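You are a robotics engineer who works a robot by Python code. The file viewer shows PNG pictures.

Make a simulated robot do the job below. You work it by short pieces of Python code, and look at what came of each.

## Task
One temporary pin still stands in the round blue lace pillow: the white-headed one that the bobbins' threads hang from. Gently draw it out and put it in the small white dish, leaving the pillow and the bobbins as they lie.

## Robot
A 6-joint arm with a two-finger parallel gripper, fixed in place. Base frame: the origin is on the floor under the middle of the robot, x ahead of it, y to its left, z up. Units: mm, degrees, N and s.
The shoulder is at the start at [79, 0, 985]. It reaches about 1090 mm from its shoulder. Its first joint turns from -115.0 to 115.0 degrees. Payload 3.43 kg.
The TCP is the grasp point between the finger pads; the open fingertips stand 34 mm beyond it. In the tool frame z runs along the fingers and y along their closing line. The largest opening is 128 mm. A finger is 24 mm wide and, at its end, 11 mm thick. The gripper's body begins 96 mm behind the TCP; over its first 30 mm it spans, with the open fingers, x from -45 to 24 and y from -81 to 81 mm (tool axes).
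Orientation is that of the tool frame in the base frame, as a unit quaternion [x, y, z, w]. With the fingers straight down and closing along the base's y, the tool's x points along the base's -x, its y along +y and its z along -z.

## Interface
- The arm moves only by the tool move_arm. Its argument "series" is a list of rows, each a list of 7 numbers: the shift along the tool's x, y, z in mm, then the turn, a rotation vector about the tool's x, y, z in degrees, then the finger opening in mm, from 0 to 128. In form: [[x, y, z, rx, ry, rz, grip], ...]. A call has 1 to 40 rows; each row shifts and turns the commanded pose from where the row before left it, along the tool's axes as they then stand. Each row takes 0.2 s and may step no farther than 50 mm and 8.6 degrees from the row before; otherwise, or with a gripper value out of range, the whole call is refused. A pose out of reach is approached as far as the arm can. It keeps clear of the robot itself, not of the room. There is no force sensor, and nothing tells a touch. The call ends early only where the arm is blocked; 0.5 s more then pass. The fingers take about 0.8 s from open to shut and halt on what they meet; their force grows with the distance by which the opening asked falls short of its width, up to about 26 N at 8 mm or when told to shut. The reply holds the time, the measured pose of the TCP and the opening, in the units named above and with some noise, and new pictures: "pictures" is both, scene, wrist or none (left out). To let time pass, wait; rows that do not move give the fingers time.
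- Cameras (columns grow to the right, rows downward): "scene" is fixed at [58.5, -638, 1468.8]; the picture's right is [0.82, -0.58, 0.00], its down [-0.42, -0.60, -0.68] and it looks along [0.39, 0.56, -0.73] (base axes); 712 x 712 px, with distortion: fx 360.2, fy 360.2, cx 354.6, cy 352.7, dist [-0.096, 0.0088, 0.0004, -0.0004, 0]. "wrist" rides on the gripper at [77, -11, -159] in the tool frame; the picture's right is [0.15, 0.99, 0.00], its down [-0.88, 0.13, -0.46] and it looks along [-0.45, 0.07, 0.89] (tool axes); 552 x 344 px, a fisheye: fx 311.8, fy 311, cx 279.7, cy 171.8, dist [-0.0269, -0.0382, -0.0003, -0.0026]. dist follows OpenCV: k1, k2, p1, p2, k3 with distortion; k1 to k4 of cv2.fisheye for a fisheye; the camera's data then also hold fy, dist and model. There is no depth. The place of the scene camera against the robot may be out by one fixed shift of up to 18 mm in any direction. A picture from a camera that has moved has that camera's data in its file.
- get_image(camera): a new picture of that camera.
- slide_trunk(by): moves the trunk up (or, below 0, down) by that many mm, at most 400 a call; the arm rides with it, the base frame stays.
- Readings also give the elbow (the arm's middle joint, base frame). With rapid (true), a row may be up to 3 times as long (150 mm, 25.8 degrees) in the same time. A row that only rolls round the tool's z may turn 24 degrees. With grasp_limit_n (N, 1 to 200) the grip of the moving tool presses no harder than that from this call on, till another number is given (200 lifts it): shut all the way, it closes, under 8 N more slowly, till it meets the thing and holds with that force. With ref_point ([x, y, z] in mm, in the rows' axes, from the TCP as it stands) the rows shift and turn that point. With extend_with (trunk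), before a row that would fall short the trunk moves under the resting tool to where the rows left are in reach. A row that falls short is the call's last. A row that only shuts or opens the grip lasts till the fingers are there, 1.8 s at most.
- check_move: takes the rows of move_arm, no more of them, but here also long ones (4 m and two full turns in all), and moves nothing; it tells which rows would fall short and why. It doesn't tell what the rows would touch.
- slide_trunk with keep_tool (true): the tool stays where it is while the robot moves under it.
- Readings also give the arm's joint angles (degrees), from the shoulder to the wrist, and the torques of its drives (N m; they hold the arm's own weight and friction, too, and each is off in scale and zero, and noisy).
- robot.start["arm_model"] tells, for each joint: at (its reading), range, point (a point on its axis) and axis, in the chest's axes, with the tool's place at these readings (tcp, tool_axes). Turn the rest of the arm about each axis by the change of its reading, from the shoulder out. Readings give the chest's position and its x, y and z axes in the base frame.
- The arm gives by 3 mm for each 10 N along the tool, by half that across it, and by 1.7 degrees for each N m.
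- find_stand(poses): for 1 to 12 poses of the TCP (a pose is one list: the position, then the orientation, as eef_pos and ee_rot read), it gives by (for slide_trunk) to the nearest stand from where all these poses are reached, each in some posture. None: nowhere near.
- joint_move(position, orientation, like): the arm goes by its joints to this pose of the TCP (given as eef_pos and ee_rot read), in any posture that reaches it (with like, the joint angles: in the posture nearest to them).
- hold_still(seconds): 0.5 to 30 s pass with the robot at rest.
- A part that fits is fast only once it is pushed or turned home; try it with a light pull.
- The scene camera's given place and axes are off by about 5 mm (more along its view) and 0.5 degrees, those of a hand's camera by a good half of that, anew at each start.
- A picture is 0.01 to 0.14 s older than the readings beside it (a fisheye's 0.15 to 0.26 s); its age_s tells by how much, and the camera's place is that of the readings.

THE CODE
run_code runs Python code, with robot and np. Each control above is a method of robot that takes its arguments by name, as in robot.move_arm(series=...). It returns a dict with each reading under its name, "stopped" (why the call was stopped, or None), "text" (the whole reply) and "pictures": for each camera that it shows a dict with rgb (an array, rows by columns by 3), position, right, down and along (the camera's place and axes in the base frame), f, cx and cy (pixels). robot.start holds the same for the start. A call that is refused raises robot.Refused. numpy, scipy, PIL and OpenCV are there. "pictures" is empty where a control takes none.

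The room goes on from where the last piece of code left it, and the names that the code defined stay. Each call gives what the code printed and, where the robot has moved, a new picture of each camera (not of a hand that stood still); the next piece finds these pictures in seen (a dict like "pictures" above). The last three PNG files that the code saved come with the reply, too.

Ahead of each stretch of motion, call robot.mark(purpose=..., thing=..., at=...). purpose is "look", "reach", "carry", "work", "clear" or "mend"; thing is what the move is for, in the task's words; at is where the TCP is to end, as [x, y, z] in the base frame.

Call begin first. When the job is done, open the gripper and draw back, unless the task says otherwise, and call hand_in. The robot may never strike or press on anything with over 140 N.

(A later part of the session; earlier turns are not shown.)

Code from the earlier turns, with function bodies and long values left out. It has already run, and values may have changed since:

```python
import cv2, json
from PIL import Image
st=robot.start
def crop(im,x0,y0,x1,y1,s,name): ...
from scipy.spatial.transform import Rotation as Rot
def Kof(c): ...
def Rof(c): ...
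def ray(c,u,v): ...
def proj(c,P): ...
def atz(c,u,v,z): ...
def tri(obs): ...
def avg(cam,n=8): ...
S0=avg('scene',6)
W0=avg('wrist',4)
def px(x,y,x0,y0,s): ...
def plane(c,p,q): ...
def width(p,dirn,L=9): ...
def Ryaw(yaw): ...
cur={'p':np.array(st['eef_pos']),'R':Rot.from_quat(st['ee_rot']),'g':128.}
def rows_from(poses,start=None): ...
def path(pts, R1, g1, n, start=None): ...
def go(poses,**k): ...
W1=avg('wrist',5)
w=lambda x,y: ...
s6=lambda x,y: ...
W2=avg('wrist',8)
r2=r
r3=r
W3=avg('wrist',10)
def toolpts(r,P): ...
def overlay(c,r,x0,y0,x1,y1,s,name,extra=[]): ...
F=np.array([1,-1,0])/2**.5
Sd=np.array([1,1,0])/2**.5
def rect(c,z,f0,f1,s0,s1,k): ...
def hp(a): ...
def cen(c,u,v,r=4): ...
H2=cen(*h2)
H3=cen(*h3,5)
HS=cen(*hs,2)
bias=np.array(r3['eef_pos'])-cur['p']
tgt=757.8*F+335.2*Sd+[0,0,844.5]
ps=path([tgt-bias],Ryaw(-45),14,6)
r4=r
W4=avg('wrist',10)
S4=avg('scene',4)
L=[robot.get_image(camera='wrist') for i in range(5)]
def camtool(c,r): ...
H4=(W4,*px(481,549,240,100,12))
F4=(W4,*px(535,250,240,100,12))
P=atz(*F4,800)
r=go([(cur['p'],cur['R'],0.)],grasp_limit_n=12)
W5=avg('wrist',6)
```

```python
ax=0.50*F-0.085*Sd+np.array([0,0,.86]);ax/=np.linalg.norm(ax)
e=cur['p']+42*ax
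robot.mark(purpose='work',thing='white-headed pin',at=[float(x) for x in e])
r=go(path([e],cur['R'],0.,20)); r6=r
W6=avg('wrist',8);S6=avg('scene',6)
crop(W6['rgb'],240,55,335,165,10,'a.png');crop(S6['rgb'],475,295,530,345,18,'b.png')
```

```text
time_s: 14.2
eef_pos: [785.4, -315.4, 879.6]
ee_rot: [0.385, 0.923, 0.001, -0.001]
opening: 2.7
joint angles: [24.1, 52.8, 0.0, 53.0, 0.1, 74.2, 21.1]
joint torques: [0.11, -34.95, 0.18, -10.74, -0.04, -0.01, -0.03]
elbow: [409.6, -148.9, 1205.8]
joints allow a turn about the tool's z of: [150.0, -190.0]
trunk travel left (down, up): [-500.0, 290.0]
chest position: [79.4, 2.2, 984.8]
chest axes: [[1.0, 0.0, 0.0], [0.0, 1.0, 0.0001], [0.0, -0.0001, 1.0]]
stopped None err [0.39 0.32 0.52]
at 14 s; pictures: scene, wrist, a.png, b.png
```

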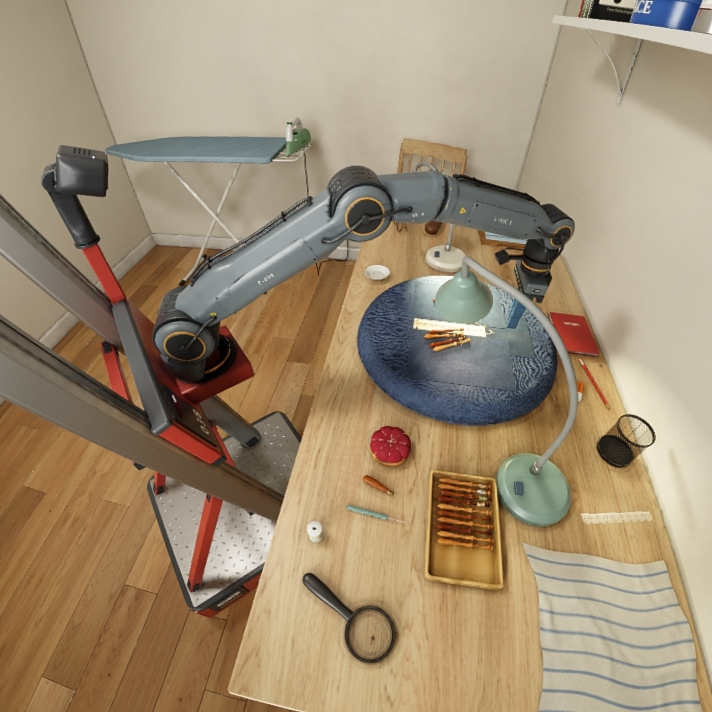

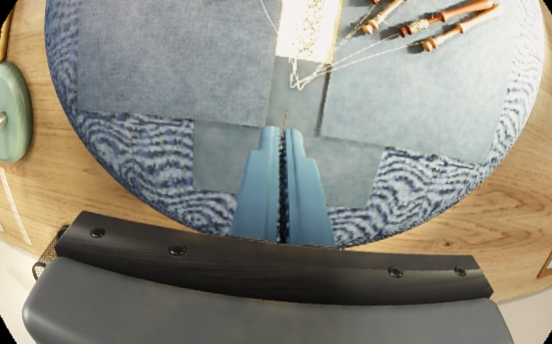

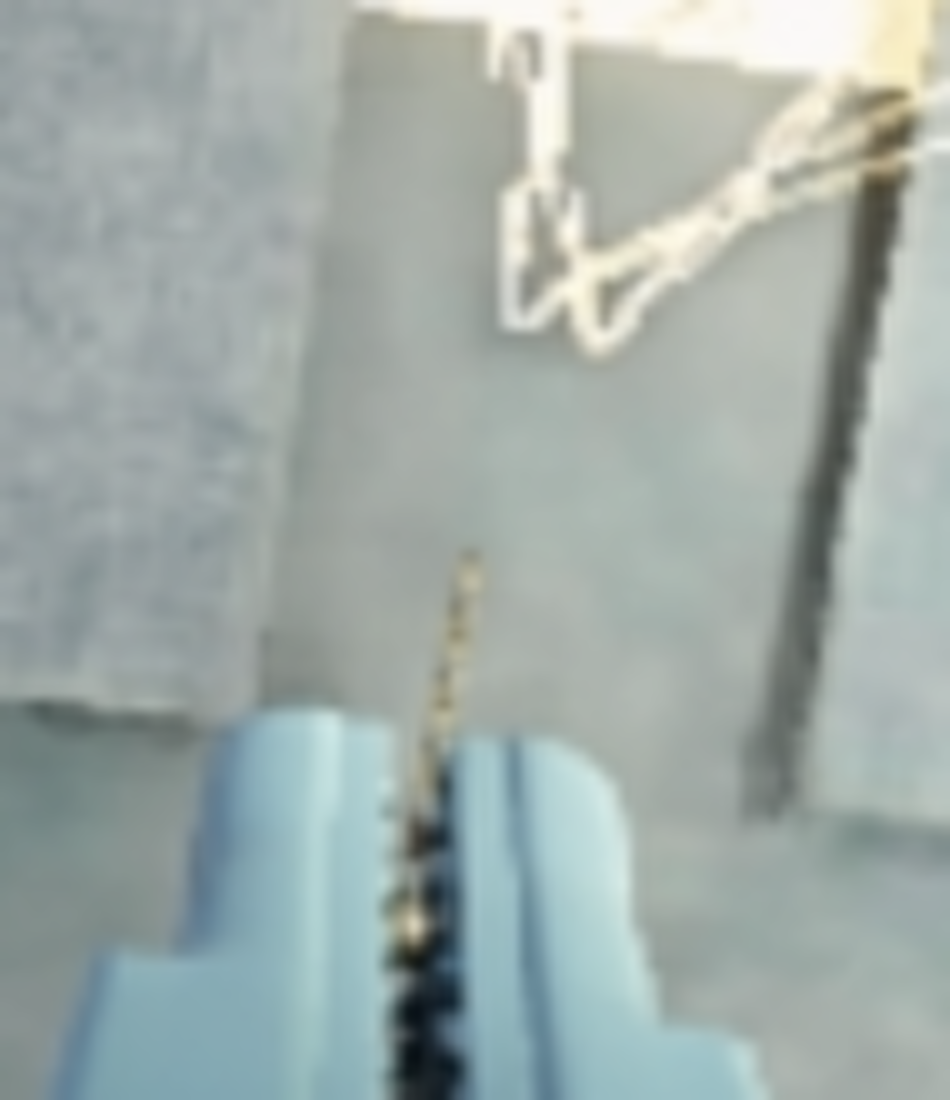

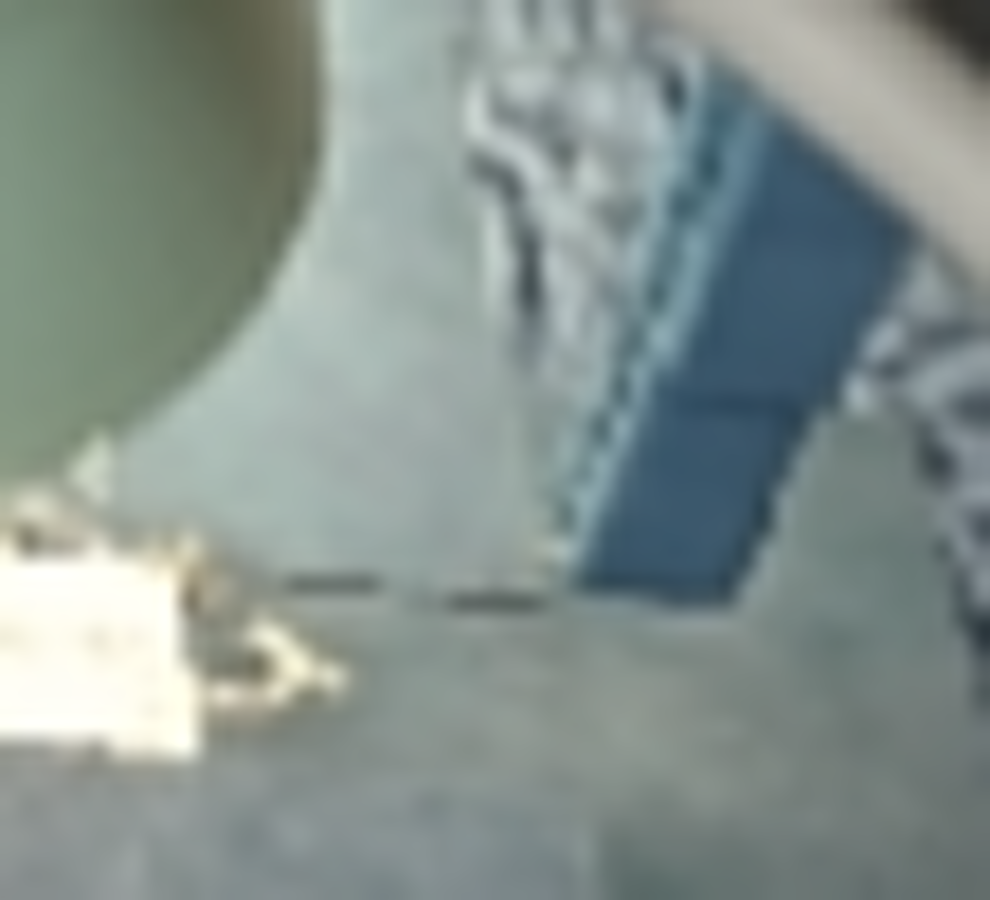

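```python
Rd=Rot.from_euler('x',20,degrees=True)*Ryaw(-90)
print(Rd.as_matrix())
Tt=np.array([18,3,54.5]);dish=np.array([727,178,737.])
hov=dish+[0,14,48]-Rd.apply(Tt);print(hov)
ps=path([(785,-290,935),(740,120,950),hov],Rd,0.,22)
print(robot.check_move(series=rows_from(ps))['text'])
for p,R,g in ps[::2]: print(p,'tip',p+R.apply(Tt),'wrist',p+R.apply([0,0,-251]))
```

```text
[[-0.    1.    0.  ]
 [ 0.94  0.    0.34]
 [ 0.34  0.   -0.94]]
[724.   156.45 830.06]
every row is in reach
[ 784.53 -306.96  888.79] tip [ 774.03 -291.44  834.45] wrist [ 785.39 -309.11 1139.78]
[ 781.7  -275.37  902.88] tip [ 771.57 -258.09  849.01] wrist [ 784.63 -283.25 1153.74]
[ 777.34 -232.56  912.5 ] tip [ 767.8  -213.1   859.27] wrist [ 782.45 -247.82 1162.98]
[ 771.88 -182.14  918.55] tip [ 763.22 -160.24  866.13] wrist [ 778.88 -206.11 1168.31]
[ 765.6  -126.85  921.08] tip [ 758.12 -102.41  869.6 ] wrist [ 773.88 -160.4  1169.69]
[758.76 -69.25 919.83] tip [752.75 -42.31 869.42] wrist [ 767.49 -112.81 1166.87]
[751.59 -11.93 914.42] tip [747.28  17.33 865.14] wrist [ 759.88  -65.43 1159.52]
[744.36  42.36 904.33] tip [741.87  73.65 856.18] wrist [ 751.36  -20.54 1147.22]
[737.32  90.49 888.89] tip [736.67 123.47 841.82] wrist [ 742.43   19.16 1129.49]
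[730.89 128.46 867.6 ] tip [731.94 162.75 821.48] wrist [ 733.82   50.06 1106.02]
[725.77 151.31 842.09] tip [728.22 186.54 796.75] wrist [ 726.64   67.49 1078.68]
at 14 s; pictures: scene, wrist
```

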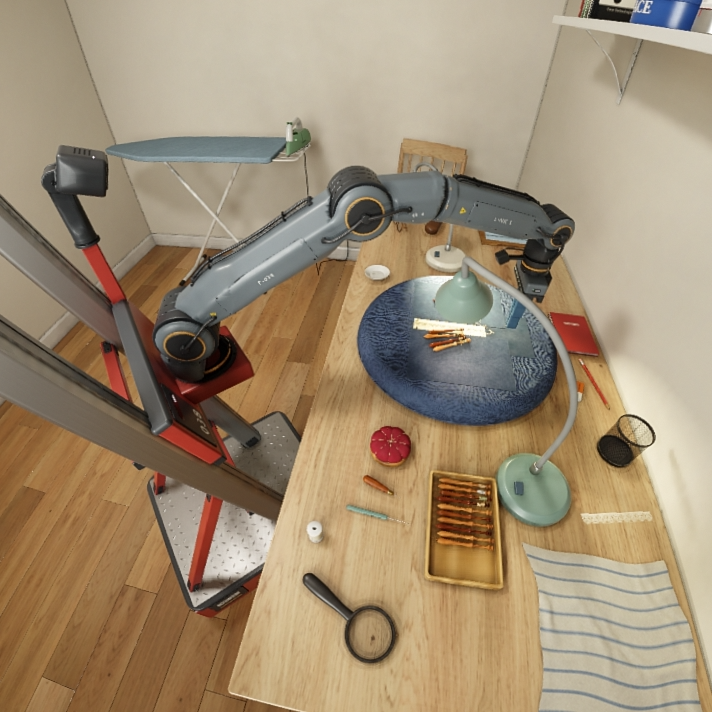

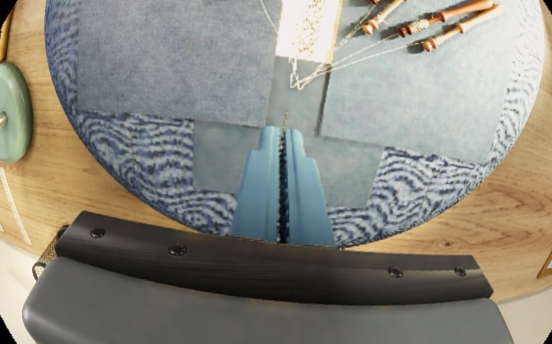

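```python
robot.mark(purpose='carry',thing='white-headed pin',at=[float(x) for x in hov])
r=go(ps); r7=r
W7=avg('wrist',8);S7=avg('scene',6)
crop(W7['rgb'],205,55,365,205,7,'a.png');crop(S7['rgb'],350,225,415,295,14,'b.png')
```

```text
time_s: 19.1
eef_pos: [724.1, 156.0, 829.9]
ee_rot: [0.697, 0.696, 0.12, -0.124]
opening: 2.7
joint angles: [-6.2, 38.3, 0.0, 89.2, 25.1, 53.3, 81.0]
joint torques: [0.11, -30.08, -0.3, -9.1, 0.26, -0.05, 0.01]
elbow: [371.3, 33.6, 1288.5]
joints allow a turn about the tool's z of: [90.0, -250.0]
trunk travel left (down, up): [-500.0, 290.0]
chest position: [79.4, 2.2, 984.9]
chest axes: [[1.0, 0.0, -0.0001], [0.0, 1.0, 0.0], [0.0001, 0.0, 1.0]]
stopped None err [ 0.1  -0.45 -0.16]
at 19 s; pictures: scene, wrist, a.png, b.png
```

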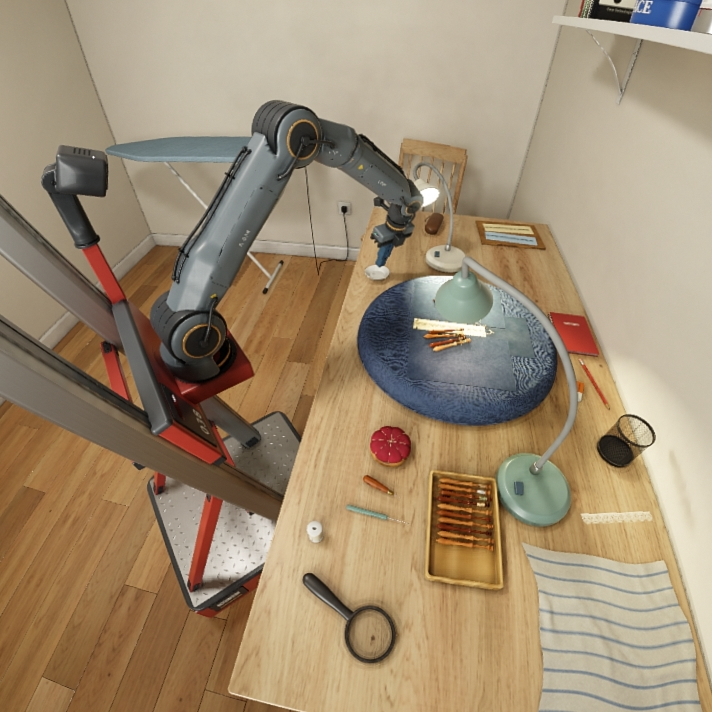

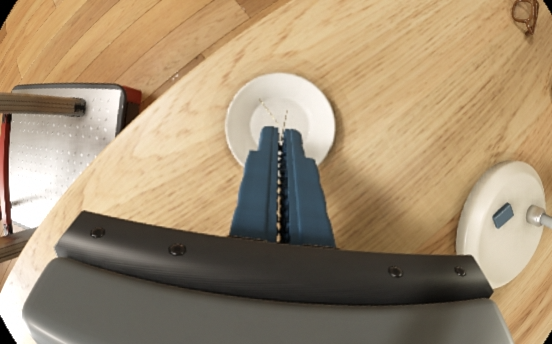

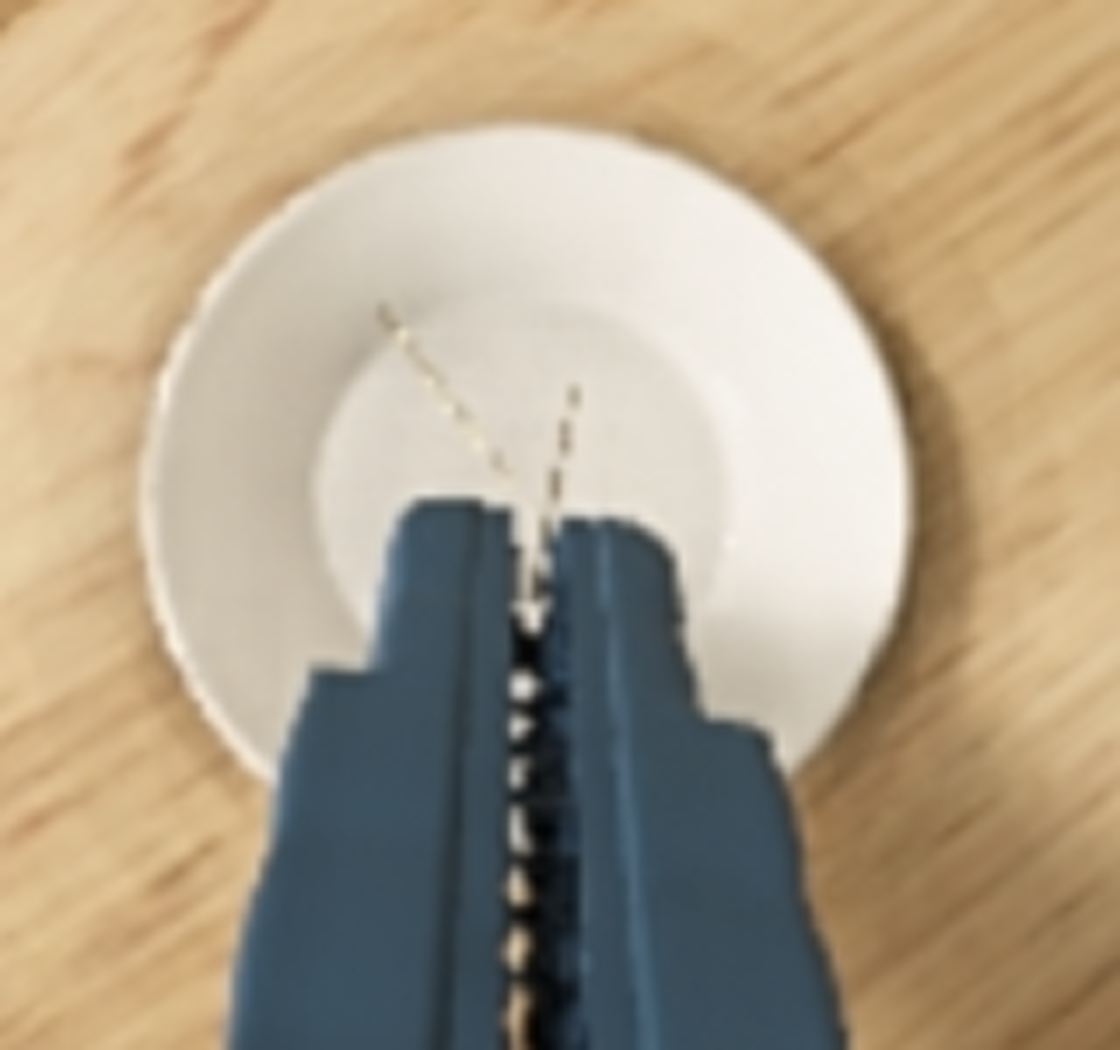

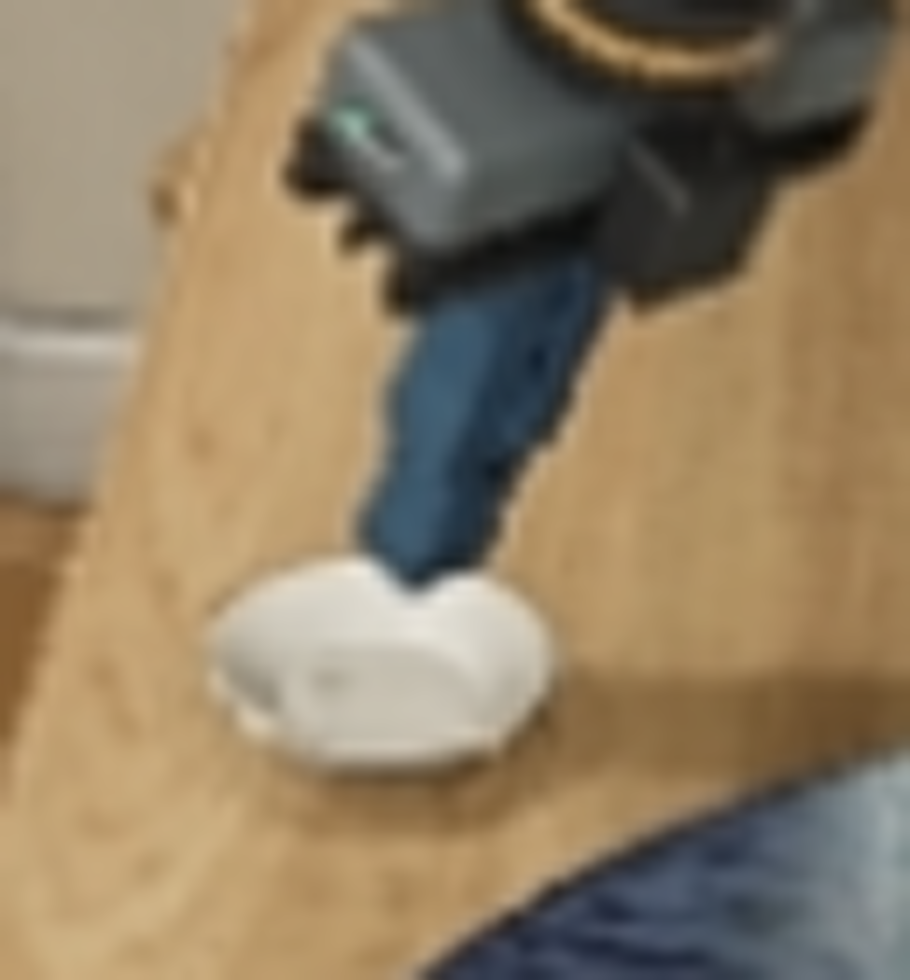

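```python
from scipy.optimize import least_squares
a7=lambda x,y:(W7,*px(x,y,205,55,7));a1=lambda x,y:(W1,*px(x,y,380,35,16));aS=lambda x,y:(S0,*px(x,y,358,258,20))
def fitc(obs,x0):
    f=lambda x:[np.linalg.norm(atz(*o,x[2])[:2]-x[:2])-x[3] for o in obs]
    s=least_squares(f,x0);return s.x,np.abs(s.fun).max()
rim7=[a7(*p) for p in[(530,122),(140,490),(913,500),(255,230),(800,228),(200,700),(860,700)]]
rim1=[a1(*p) for p in[(400,92),(93,430),(722,445),(410,765),(175,205),(635,200),(185,660),(640,670)]]
rimS=[aS(*p) for p in[(128,280),(642,288),(385,133),(385,425)]]
print('rim',fitc(rim7+rim1,[727,178,755,44]),fitc(rim7+rimS,[727,178,755,44]))
fl7=[a7(*p) for p in[(530,298),(313,490),(731,505),(375,360),(675,355),(350,620)]]
fl1=[a1(*p) for p in[(385,228),(214,420),(553,420),(385,602),(265,285),(500,545)]]
flS=[aS(*p) for p in[(370,258),(525,350),(470,280)]]
print('floor',fitc(fl7+fl1,[727,178,737,24]),fitc(fl7+flS,[727,178,737,24]))
print('old pin',tri([a7(383,315),a1(433,225)]))
# table height by texture
for box in[(400,460,680,740),(440,500,600,660),(340,380,690,740)]:
    best=[]
    for z in np.arange(720,750,.5):
        a=hp(rect(W1,z,*box,1));b=hp(cv2.GaussianBlur(rect(W7,z,*box,1),(0,0),1))
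        best.append((cv2.matchTemplate(a,b[2:-2,2:-2],cv2.TM_CCOEFF_NORMED).max(),z))
    print(box,np.array(max(best)))
# pin in tool frame
R=cur['R'];c=R.inv().apply(W7['position']-cur['p']);print(c)
dh=R.inv().apply(ray(*a7(530,612)));dt=R.inv().apply(ray(*a7(575,388)))
Hh=c+dh*(27-c[2])/dh[2];print('head',Hh)
for L in(30,32,35,38):
    b=(c-Hh)@dt;t=-b+np.sqrt(b*b-((c-Hh)@(c-Hh)-L*L));T=c+dt*t;print(L,T,np.degrees(np.arctan2(T[0]-Hh[0],T[2]-Hh[2])),cur['p']+R.apply(T))
```

```text
rim (array([724.61, 178.78, 759.67,  44.62]), np.float64(1.7574621163953523)) (array([724.88, 179.04, 755.22,  44.86]), np.float64(2.6637950079682753))
floor (array([724.12, 179.05, 748.94,  24.84]), np.float64(1.18335092825523)) (array([724.72, 178.95, 741.25,  26.21]), np.float64(1.6154452019628387))
old pin (array([704.92, 198.44, 750.78]), [array([0.81, 1.71]), array([ 0.32, -0.61])])
(400, 460, 680, 740) [  0.55 749.5 ]
(440, 500, 600, 660) [  0.22 728.  ]
(340, 380, 690, 740) [  0.86 747.5 ]
[  76.73  -11.3  -159.2 ]
head [ 3.35 -0.96 27.  ]
30 [17.9   1.42 53.13] 29.114777672265436 [725.42 191.44 786.26]
32 [17.17  1.58 55.75] 25.682352897203625 [725.58 191.65 783.55]
35 [16.15  1.8  59.46] 21.514910881591156 [725.8  191.95 779.71]
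38 [15.17  2.01 62.99] 18.17549136082965 [726.01 192.24 776.05]
at 19 s; pictures: none, as the robot has not moved
```

```python
views={'W0':W0,'W1':W1,'W2':W2,'W3':W3,'W7':W7,'S':S0}
def tablemask(c):
    hsv=cv2.cvtColor(c['rgb'],cv2.COLOR_RGB2HSV);return ((hsv[...,0]>11)&(hsv[...,0]<24)&(hsv[...,1]>55)&(hsv[...,1]<150)&(hsv[...,2]>110))
z0=746;box=(300,1000,-300,1100)
Rm={};Mk={}
for k,c in views.items():
    g=cv2.cvtColor(rect(c,z0,*box,1),cv2.COLOR_RGB2GRAY).astype(np.float32)
    Rm[k]=cv2.GaussianBlur(g,(0,0),1.2)-cv2.GaussianBlur(g,(0,0),7)
    d=dict(c);d['rgb']=tablemask(c).astype(np.uint8)*255;Mk[k]=rect(d,z0,*box,1)>128
M=[];h=24;sr=9
for a,b in[('W1','W7'),('W1','S'),('W7','S'),('W0','W1'),('W0','W7'),('W1','W2'),('W2','S'),('W0','S')]:
    n=0
    for i in range(h+sr+10,700-h-sr,24):
        for j in range(h+sr,1400-h-sr,24):
            if Mk[a][i-h:i+h,j-h:j+h].mean()<.97 or Mk[b][i-h:i+h,j-h:j+h].mean()<.97: continue
            m=cv2.matchTemplate(Rm[b][i-h-sr:i+h+sr,j-h-sr:j+h+sr],Rm[a][i-h:i+h,j-h:j+h],cv2.TM_CCOEFF_NORMED)
            y,x=np.unravel_index(m.argmax(),m.shape)
            if m.max()<.72 or min(y,x)<1 or max(y,x)>2*sr-1: continue
            dy=.5*(m[y-1,x]-m[y+1,x])/(m[y-1,x]-2*m[y,x]+m[y+1,x]);dx=.5*(m[y,x-1]-m[y,x+1])/(m[y,x-1]-2*m[y,x]+m[y,x+1])
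            Pa=(300+i)*F+(j-300)*Sd+[0,0,z0];Pb=Pa+(y+dy-sr)*F+(x+dx-sr)*Sd
            M.append((a,b,Pa,Pb));n+=1
    D=np.array([[(q[3]-q[2])@F,(q[3]-q[2])@Sd] for q in M[len(M)-n:]]) if n else np.zeros((1,2))
    print(a,b,n,np.median(D,0),D.std(0))
names=list(views)
def cams(x):
    out={}
    for i,k in enumerate(names):
        c=dict(views[k]);R=Rof(c).T
        if k=='S': dp,dr=x[6:9],x[9:12]
        else: dp,dr=x[0:3]+x[13+6*i:16+6*i],x[3:6]+x[16+6*i:19+6*i]
        c['position']=c['position']+R@dp;R2=R@Rot.from_rotvec(dr,degrees=True).as_matrix()
        c['right'],c['down'],c['along']=R2.T;c['dR']=R2@R.T;out[k]=c
    return out
grp={}
for a,b,Pa,Pb in M: grp.setdefault((a,b),[]).append((Pa,Pb))
grp={k:np.array(v) for k,v in grp.items()}
def hit(C,k,P,z):
    d=(P-views[k]['position'])@C[k]['dR'].T;return C[k]['position']+d*((z-C[k]['position'][2])/d[:,2])[:,None]
sig=np.r_[[2]*3,[.25]*3,[9]*3,[.4]*3,100,np.tile([.8]*3+[.1]*3,5)]
def res(x):
    C=cams(x);o=[x/sig]
    for (a,b),v in grp.items():
        e=(hit(C,a,v[:,0],z0+x[12])-hit(C,b,v[:,1],z0+x[12]));o+= [e@F/.7,e@Sd/1.4]
    return np.concatenate(o)
s=least_squares(res,np.zeros(len(sig)),loss='soft_l1');x=s.x
print('table',z0+x[12],'+-',np.sqrt(np.linalg.inv(s.jac.T@s.jac)[12,12]),x[:12],np.median(np.abs(s.fun)))
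C=cams(x)
sub=lambda L,k:[(C[k],o[1],o[2]) for o in L]
print('rim',fitc(sub(rim7,'W7')+sub(rim1,'W1'),[727,178,755,44]),fitc(sub(rim7,'W7')+sub(rimS,'S'),[727,178,755,44]))
print('floor',fitc(sub(fl7,'W7')+sub(fl1,'W1'),[727,178,737,24]),fitc(sub(fl7,'W7')+sub(flS,'S'),[727,178,737,24]))
print('W7 shift',C['W7']['position']-W7['position'])
```

```text
W1 W7 78 [-4.01 -0.71] [1.49 2.13]
W1 S 84 [ 2.94 -4.34] [0.77 2.36]
W7 S 0 [0. 0.] [0. 0.]
W0 W1 0 [0. 0.] [0. 0.]
W0 W7 0 [0. 0.] [0. 0.]
W1 W2 87 [ 2.1 -3.6] [1.28 3.16]
W2 S 7 [-2.52 -6.62] [1.97 5.08]
W0 S 0 [0. 0.] [0. 0.]
table 738.9004433531311 +- 2.438727727797738 [ 2.56  0.36 -0.24  0.24 -0.06 -0.09 -0.5   0.8  -9.02  0.13 -0.2   0.19] 0.2194196986060916
rim (array([725.89, 181.22, 757.39,  44.71]), np.float64(0.8450186141402583)) (array([725.74, 181.15, 758.04,  44.47]), np.float64(0.7576066748450003))
floor (array([725.33, 181.3 , 746.21,  24.72]), np.float64(0.8309369941006217)) (array([725.53, 181.1 , 744.76,  24.97]), np.float64(0.5238275235608825))
W7 shift [ 2.75 -0.21  0.18]
at 19 s; pictures: none, as the robot has not moved
```

```python
e=cur['p']+[5,2.5,-36.5]
robot.mark(purpose='carry',thing='white-headed pin',at=[float(x) for x in e])
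r=go(path([e],cur['R'],0.,8)); r8=r
W8=avg('wrist',8);S8=avg('scene',4)
crop(W8['rgb'],205,55,365,205,7,'a.png');crop(S8['rgb'],350,235,405,295,14,'b.png')
```

```text
time_s: 20.9
eef_pos: [729.8, 159.7, 793.1]
ee_rot: [0.697, 0.696, 0.12, -0.121]
opening: 2.7
joint angles: [-6.5, 41.6, 0.0, 88.9, 25.9, 50.1, 79.7]
joint torques: [-0.3, -31.55, -0.08, -8.64, 0.25, -0.12, 0.1]
elbow: [388.1, 35.8, 1271.0]
joints allow a turn about the tool's z of: [90.0, -250.0]
trunk travel left (down, up): [-500.0, 290.0]
chest position: [79.4, 2.3, 984.8]
chest axes: [[1.0, 0.0, -0.0001], [0.0, 1.0, -0.0001], [0.0001, 0.0001, 1.0]]
stopped None err [ 0.8   0.75 -0.46]
at 21 s; pictures: scene, wrist, a.png, b.png
```

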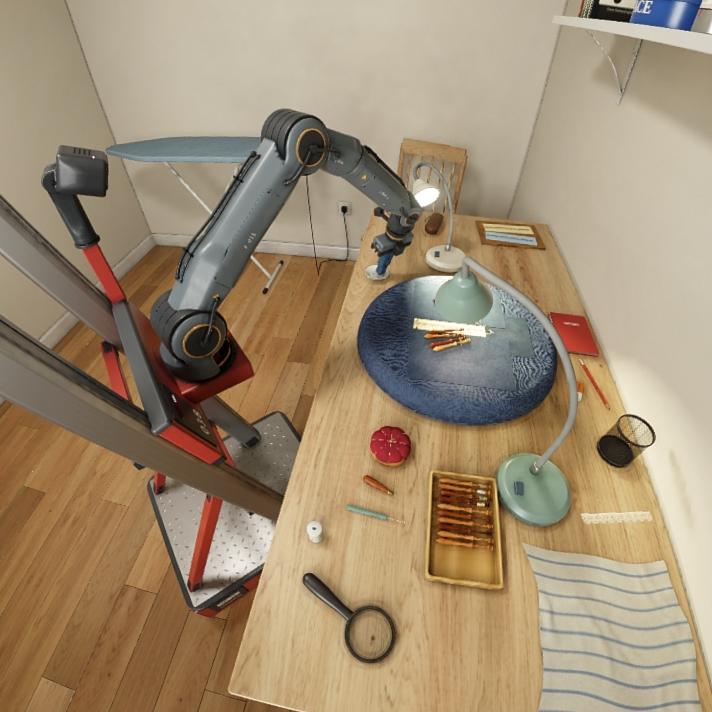

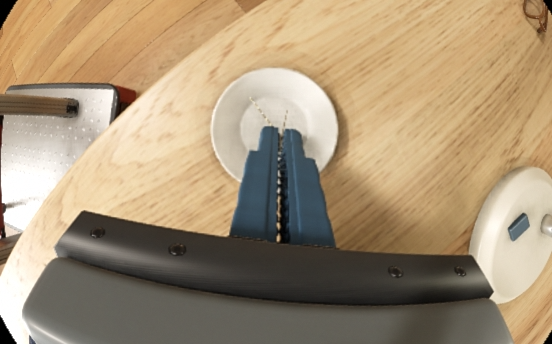

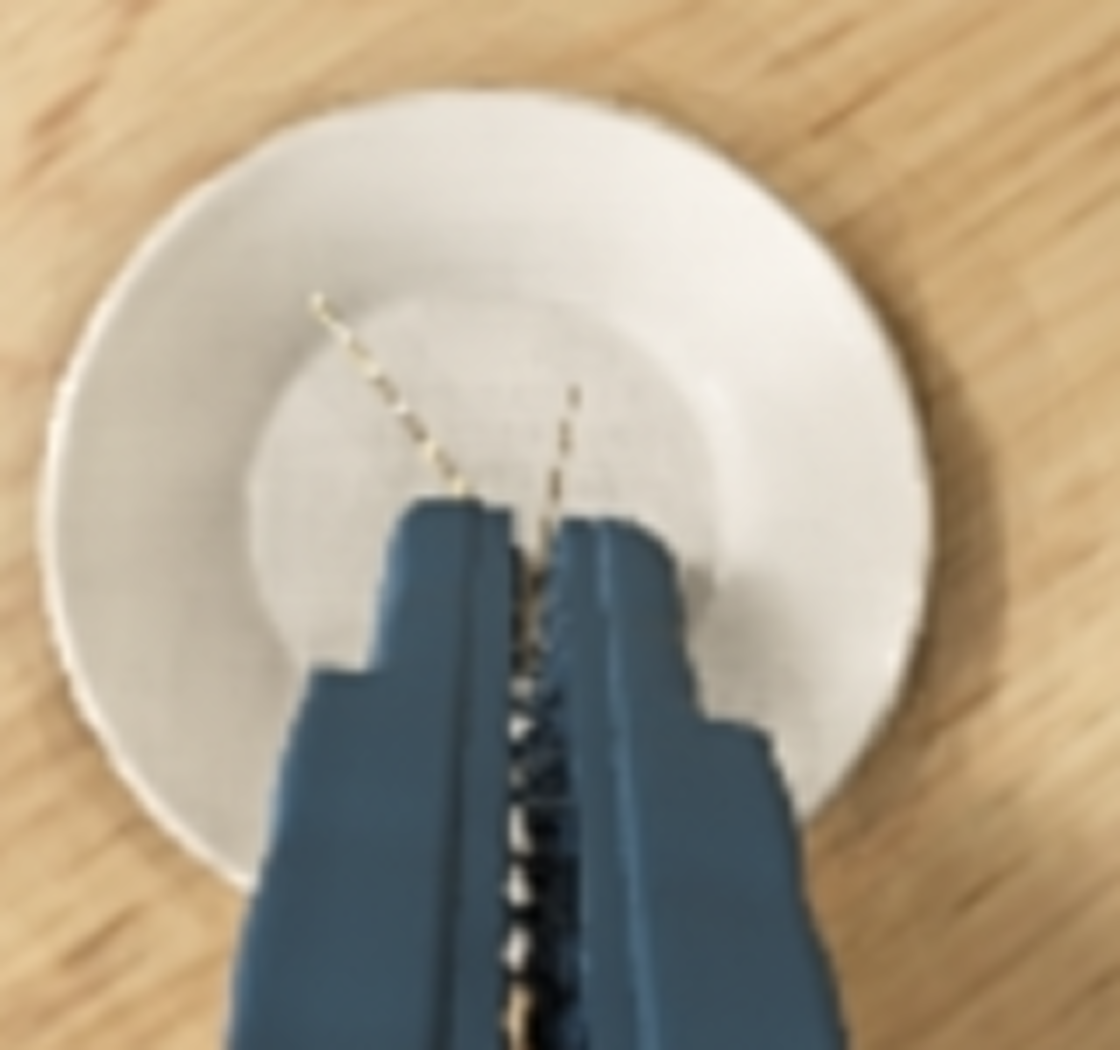

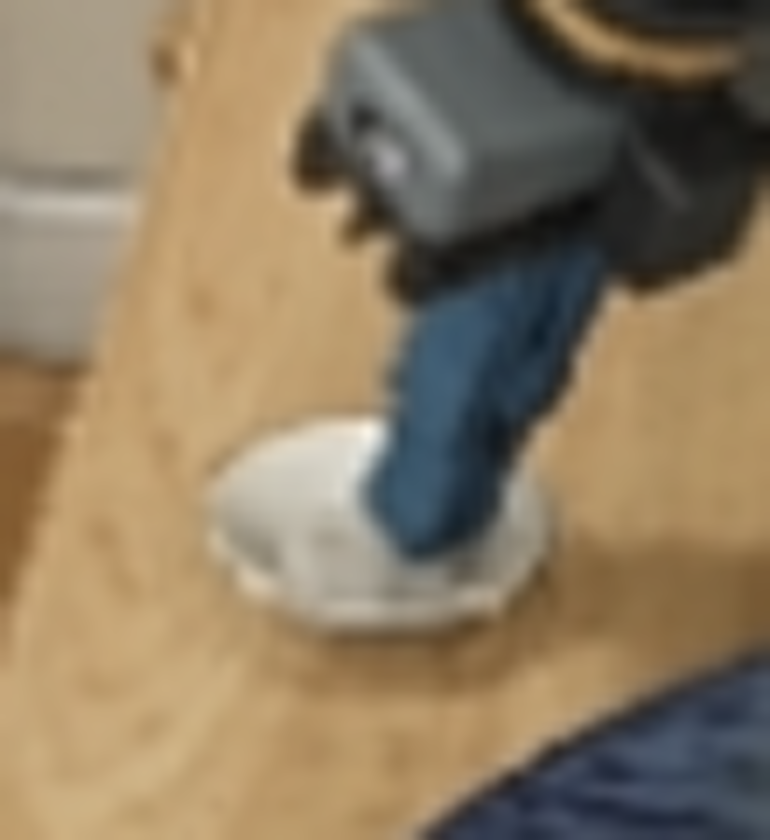

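```python
a8=lambda x,y:(W8,*px(x,y,205,55,7))
rim8=[a8(*p) for p in[(490,88),(38,530),(935,530),(170,210),(800,212),(120,780),(880,745)]]
print(W7['position'],W8['position'],fitc(rim7+rim8,[727,178,755,44]))
for z in(745,750,755,760):
    for L in(rim7,rim8,rim1,rimS):
        s=least_squares(lambda x:[np.linalg.norm(atz(*o,z)[:2]-x[:2])-x[2] for o in L],[725,180,44]);print(z,s.x,end=' ')
    print()
Sc=dict(C['S']);Sc['rgb']=S8['rgb']
th=np.linspace(0,6.28,40)
overlay(Sc,r8,358,250,398,290,24,'a.png',extra=[[725.7+44.6*np.cos(t),181.2+44.6*np.sin(t),757.7] for t in th])
Sc3=dict(C['S']);Sc3['rgb']=S7['rgb']
overlay(Sc3,r7,358,245,398,285,24,'b.png')
```

```text
[ 712.7  174.1 1005.9] [718.8 178.4 969.3] (array([725.77, 180.35, 731.96,  49.18]), np.float64(1.182942763811937))
745 [724.5  180.53  46.63] 745 [726.03 179.77  46.66] 745 [730.2  182.35  45.95] 745 [736.15 189.16  45.03] 
750 [724.27 180.41  45.74] 750 [725.87 179.74  45.62] 750 [728.55 180.92  45.58] 750 [731.47 183.45  44.72] 
755 [724.05 180.28  44.85] 755 [725.71 179.71  44.58] 755 [726.91 179.49  45.2 ] 755 [726.79 177.73  44.41] 
760 [723.82 180.16  43.95] 760 [725.55 179.68  43.54] 760 [725.27 178.06  44.83] 760 [722.1  172.02  44.1 ]
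at 21 s; pictures: a.png, b.png
```

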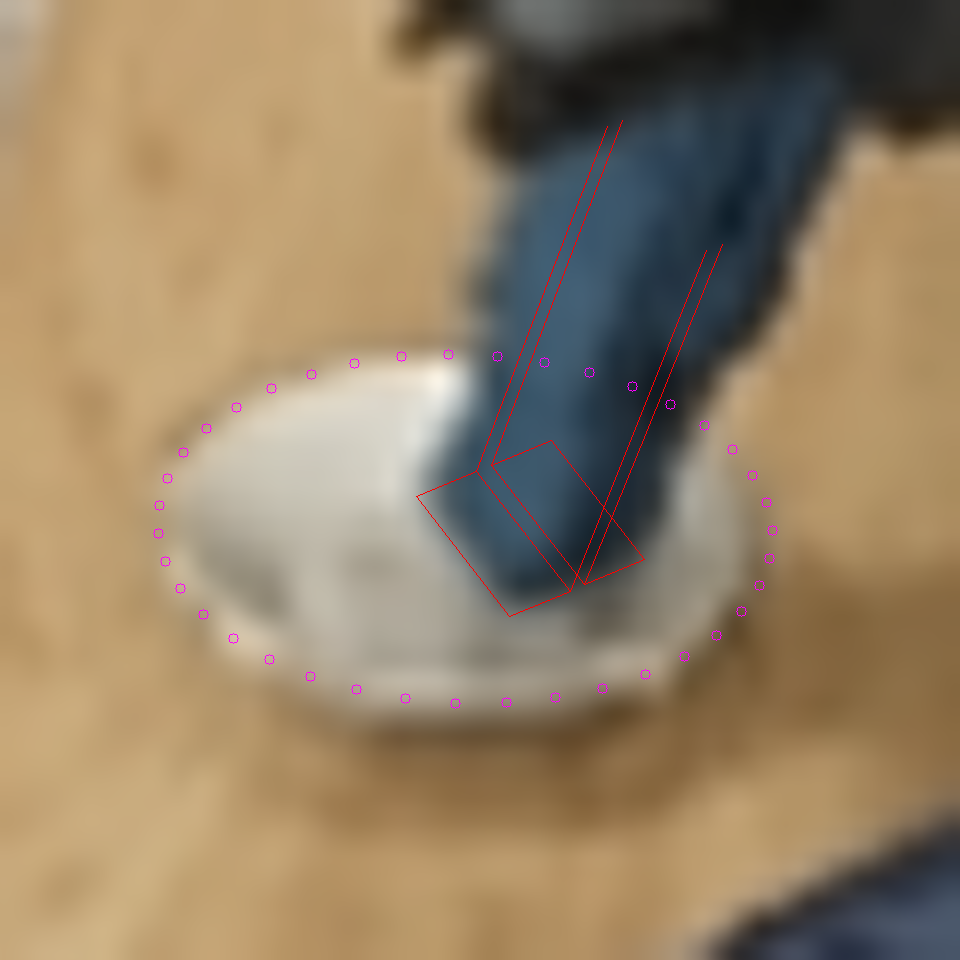

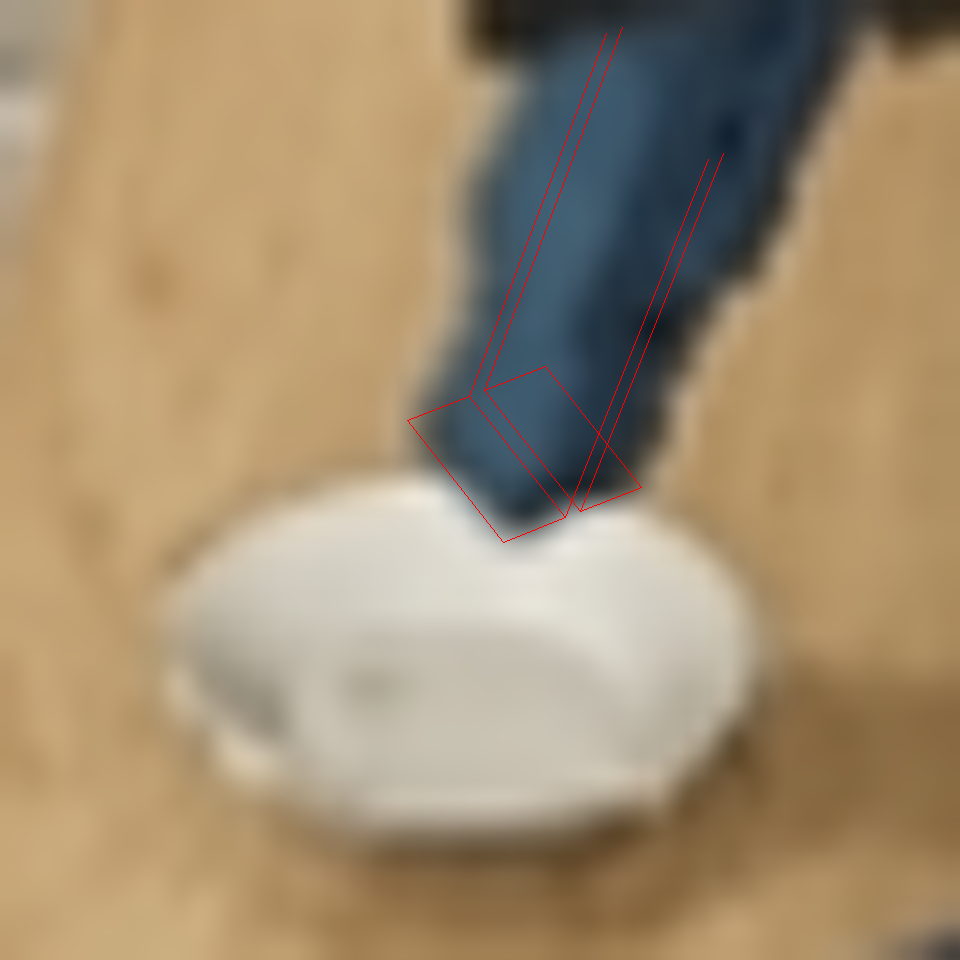

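```python
robot.mark(purpose='clear',thing='white-headed pin',at=[float(x) for x in cur['p']])
r=go([(cur['p'],cur['R'],12.),(cur['p'],cur['R'],12.)]); r9=r
W9=avg('wrist',6)
crop(W9['rgb'],205,55,365,205,7,'a.png')
```

```text
time_s: 21.9
eef_pos: [729.8, 159.7, 793.2]
ee_rot: [0.697, 0.696, 0.12, -0.121]
opening: 12.0
joint angles: [-6.5, 41.6, 0.0, 88.9, 25.9, 50.1, 79.7]
joint torques: [0.06, -30.54, 0.12, -8.39, 0.33, -0.02, -0.06]
elbow: [383.4, 36.3, 1271.9]
joints allow a turn about the tool's z of: [90.0, -250.0]
trunk travel left (down, up): [-500.0, 290.0]
chest position: [79.4, 2.2, 984.8]
chest axes: [[1.0, 0.0, -0.0001], [0.0, 1.0, 0.0], [0.0001, 0.0, 1.0]]
stopped None err [ 0.8   0.75 -0.36]
at 22 s; pictures: scene, wrist, a.png
```

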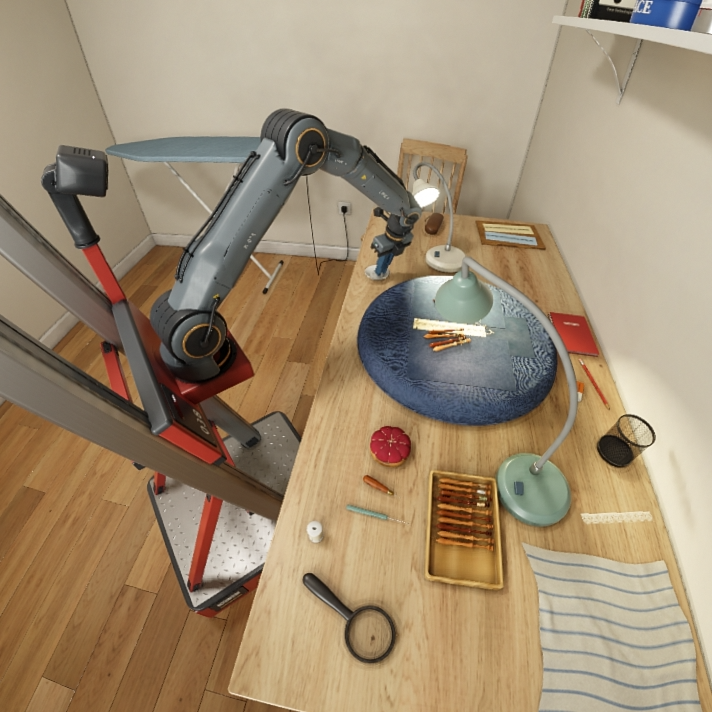

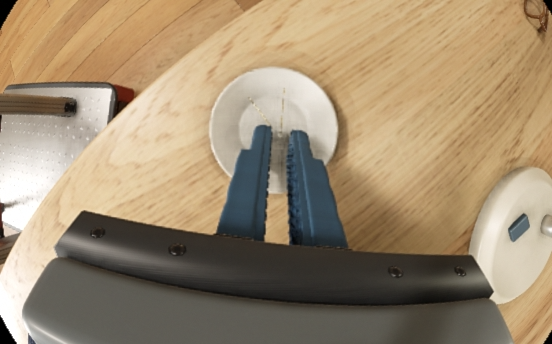

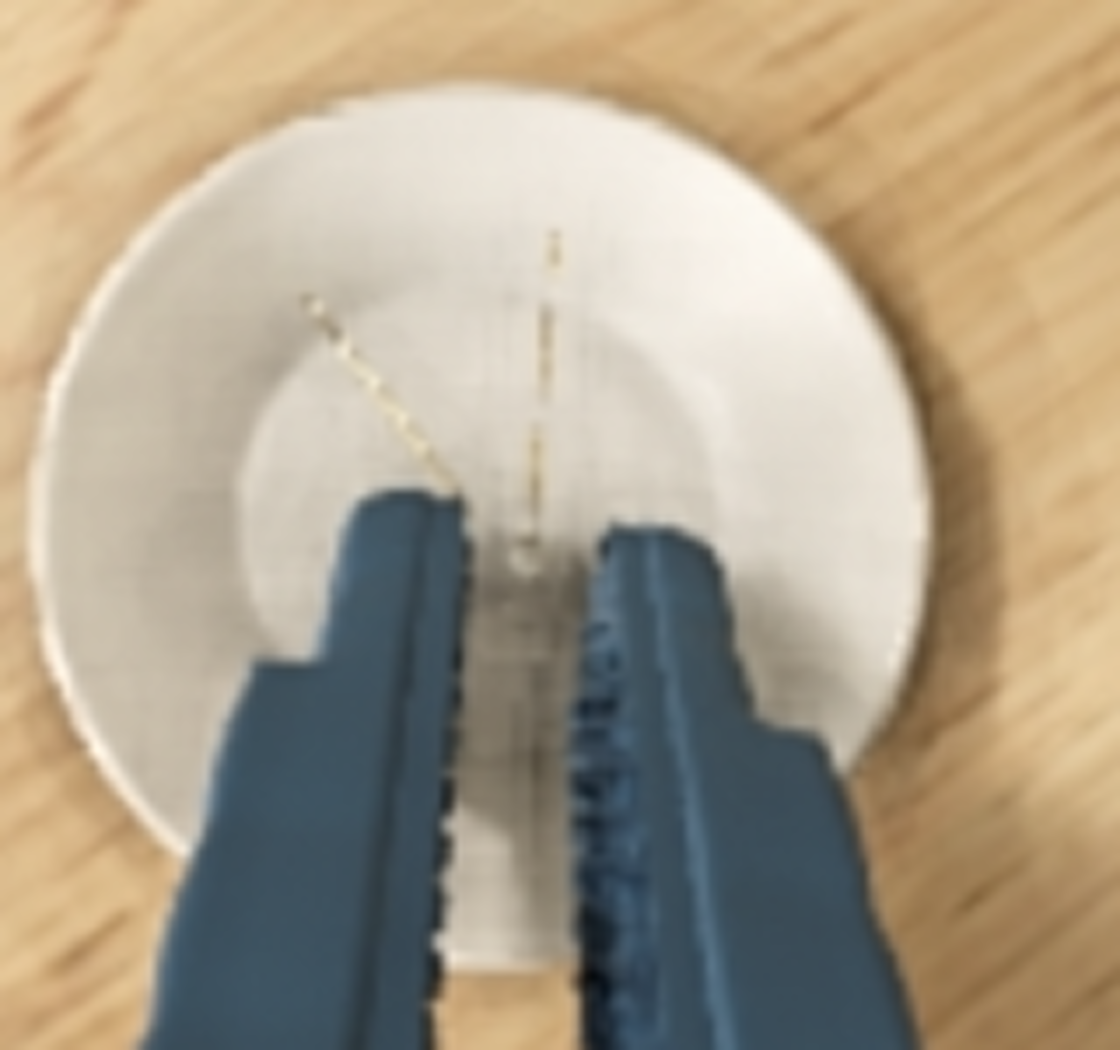

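```python
e=np.array([690,120,930.])
ps=path([cur['p']+[0,-20,70],e],cur['R'],12.,8)
ps=[(p,R,g) for (p,R,_),g in zip(ps,[12,12,12,35,60,80,80,80])]
robot.mark(purpose='clear',thing='white-headed pin',at=[float(x) for x in e])
r=go(ps)
W10=avg('wrist',8);S10=avg('scene',6)
u,v=proj(W10,[725,180,746])[0].astype(int)
crop(W10['rgb'],u-50,max(v-50,0),u+50,v+50,9,'a.png')
A=np.hstack([S0['rgb'][240:440,345:570],S10['rgb'][240:440,345:570]]);crop(A,0,0,450,200,3.5,'b.png')
Image.fromarray(np.clip(np.abs(S0['rgb'].astype(int)-S10['rgb'])*3,0,255).astype(np.uint8)).save('c.png')
```

```text
time_s: 23.9
eef_pos: [690.9, 119.4, 931.9]
ee_rot: [0.698, 0.695, 0.123, -0.122]
opening: 79.7
joint angles: [-3.1, 27.0, 0.0, 92.8, 23.0, 60.9, 81.9]
joint torques: [0.02, -25.88, 0.0, -10.41, 0.28, 0.11, 0.02]
elbow: [305.9, 13.5, 1341.3]
joints allow a turn about the tool's z of: [90.0, -250.0]
trunk travel left (down, up): [-500.0, 290.0]
chest position: [79.4, 2.2, 984.8]
chest axes: [[1.0, 0.0, -0.0001], [0.0, 1.0, 0.0], [0.0001, 0.0, 1.0]]
stopped None err [ 0.9 -0.6  1.9]
at 24 s; pictures: scene, wrist, a.png, b.png, c.png
```

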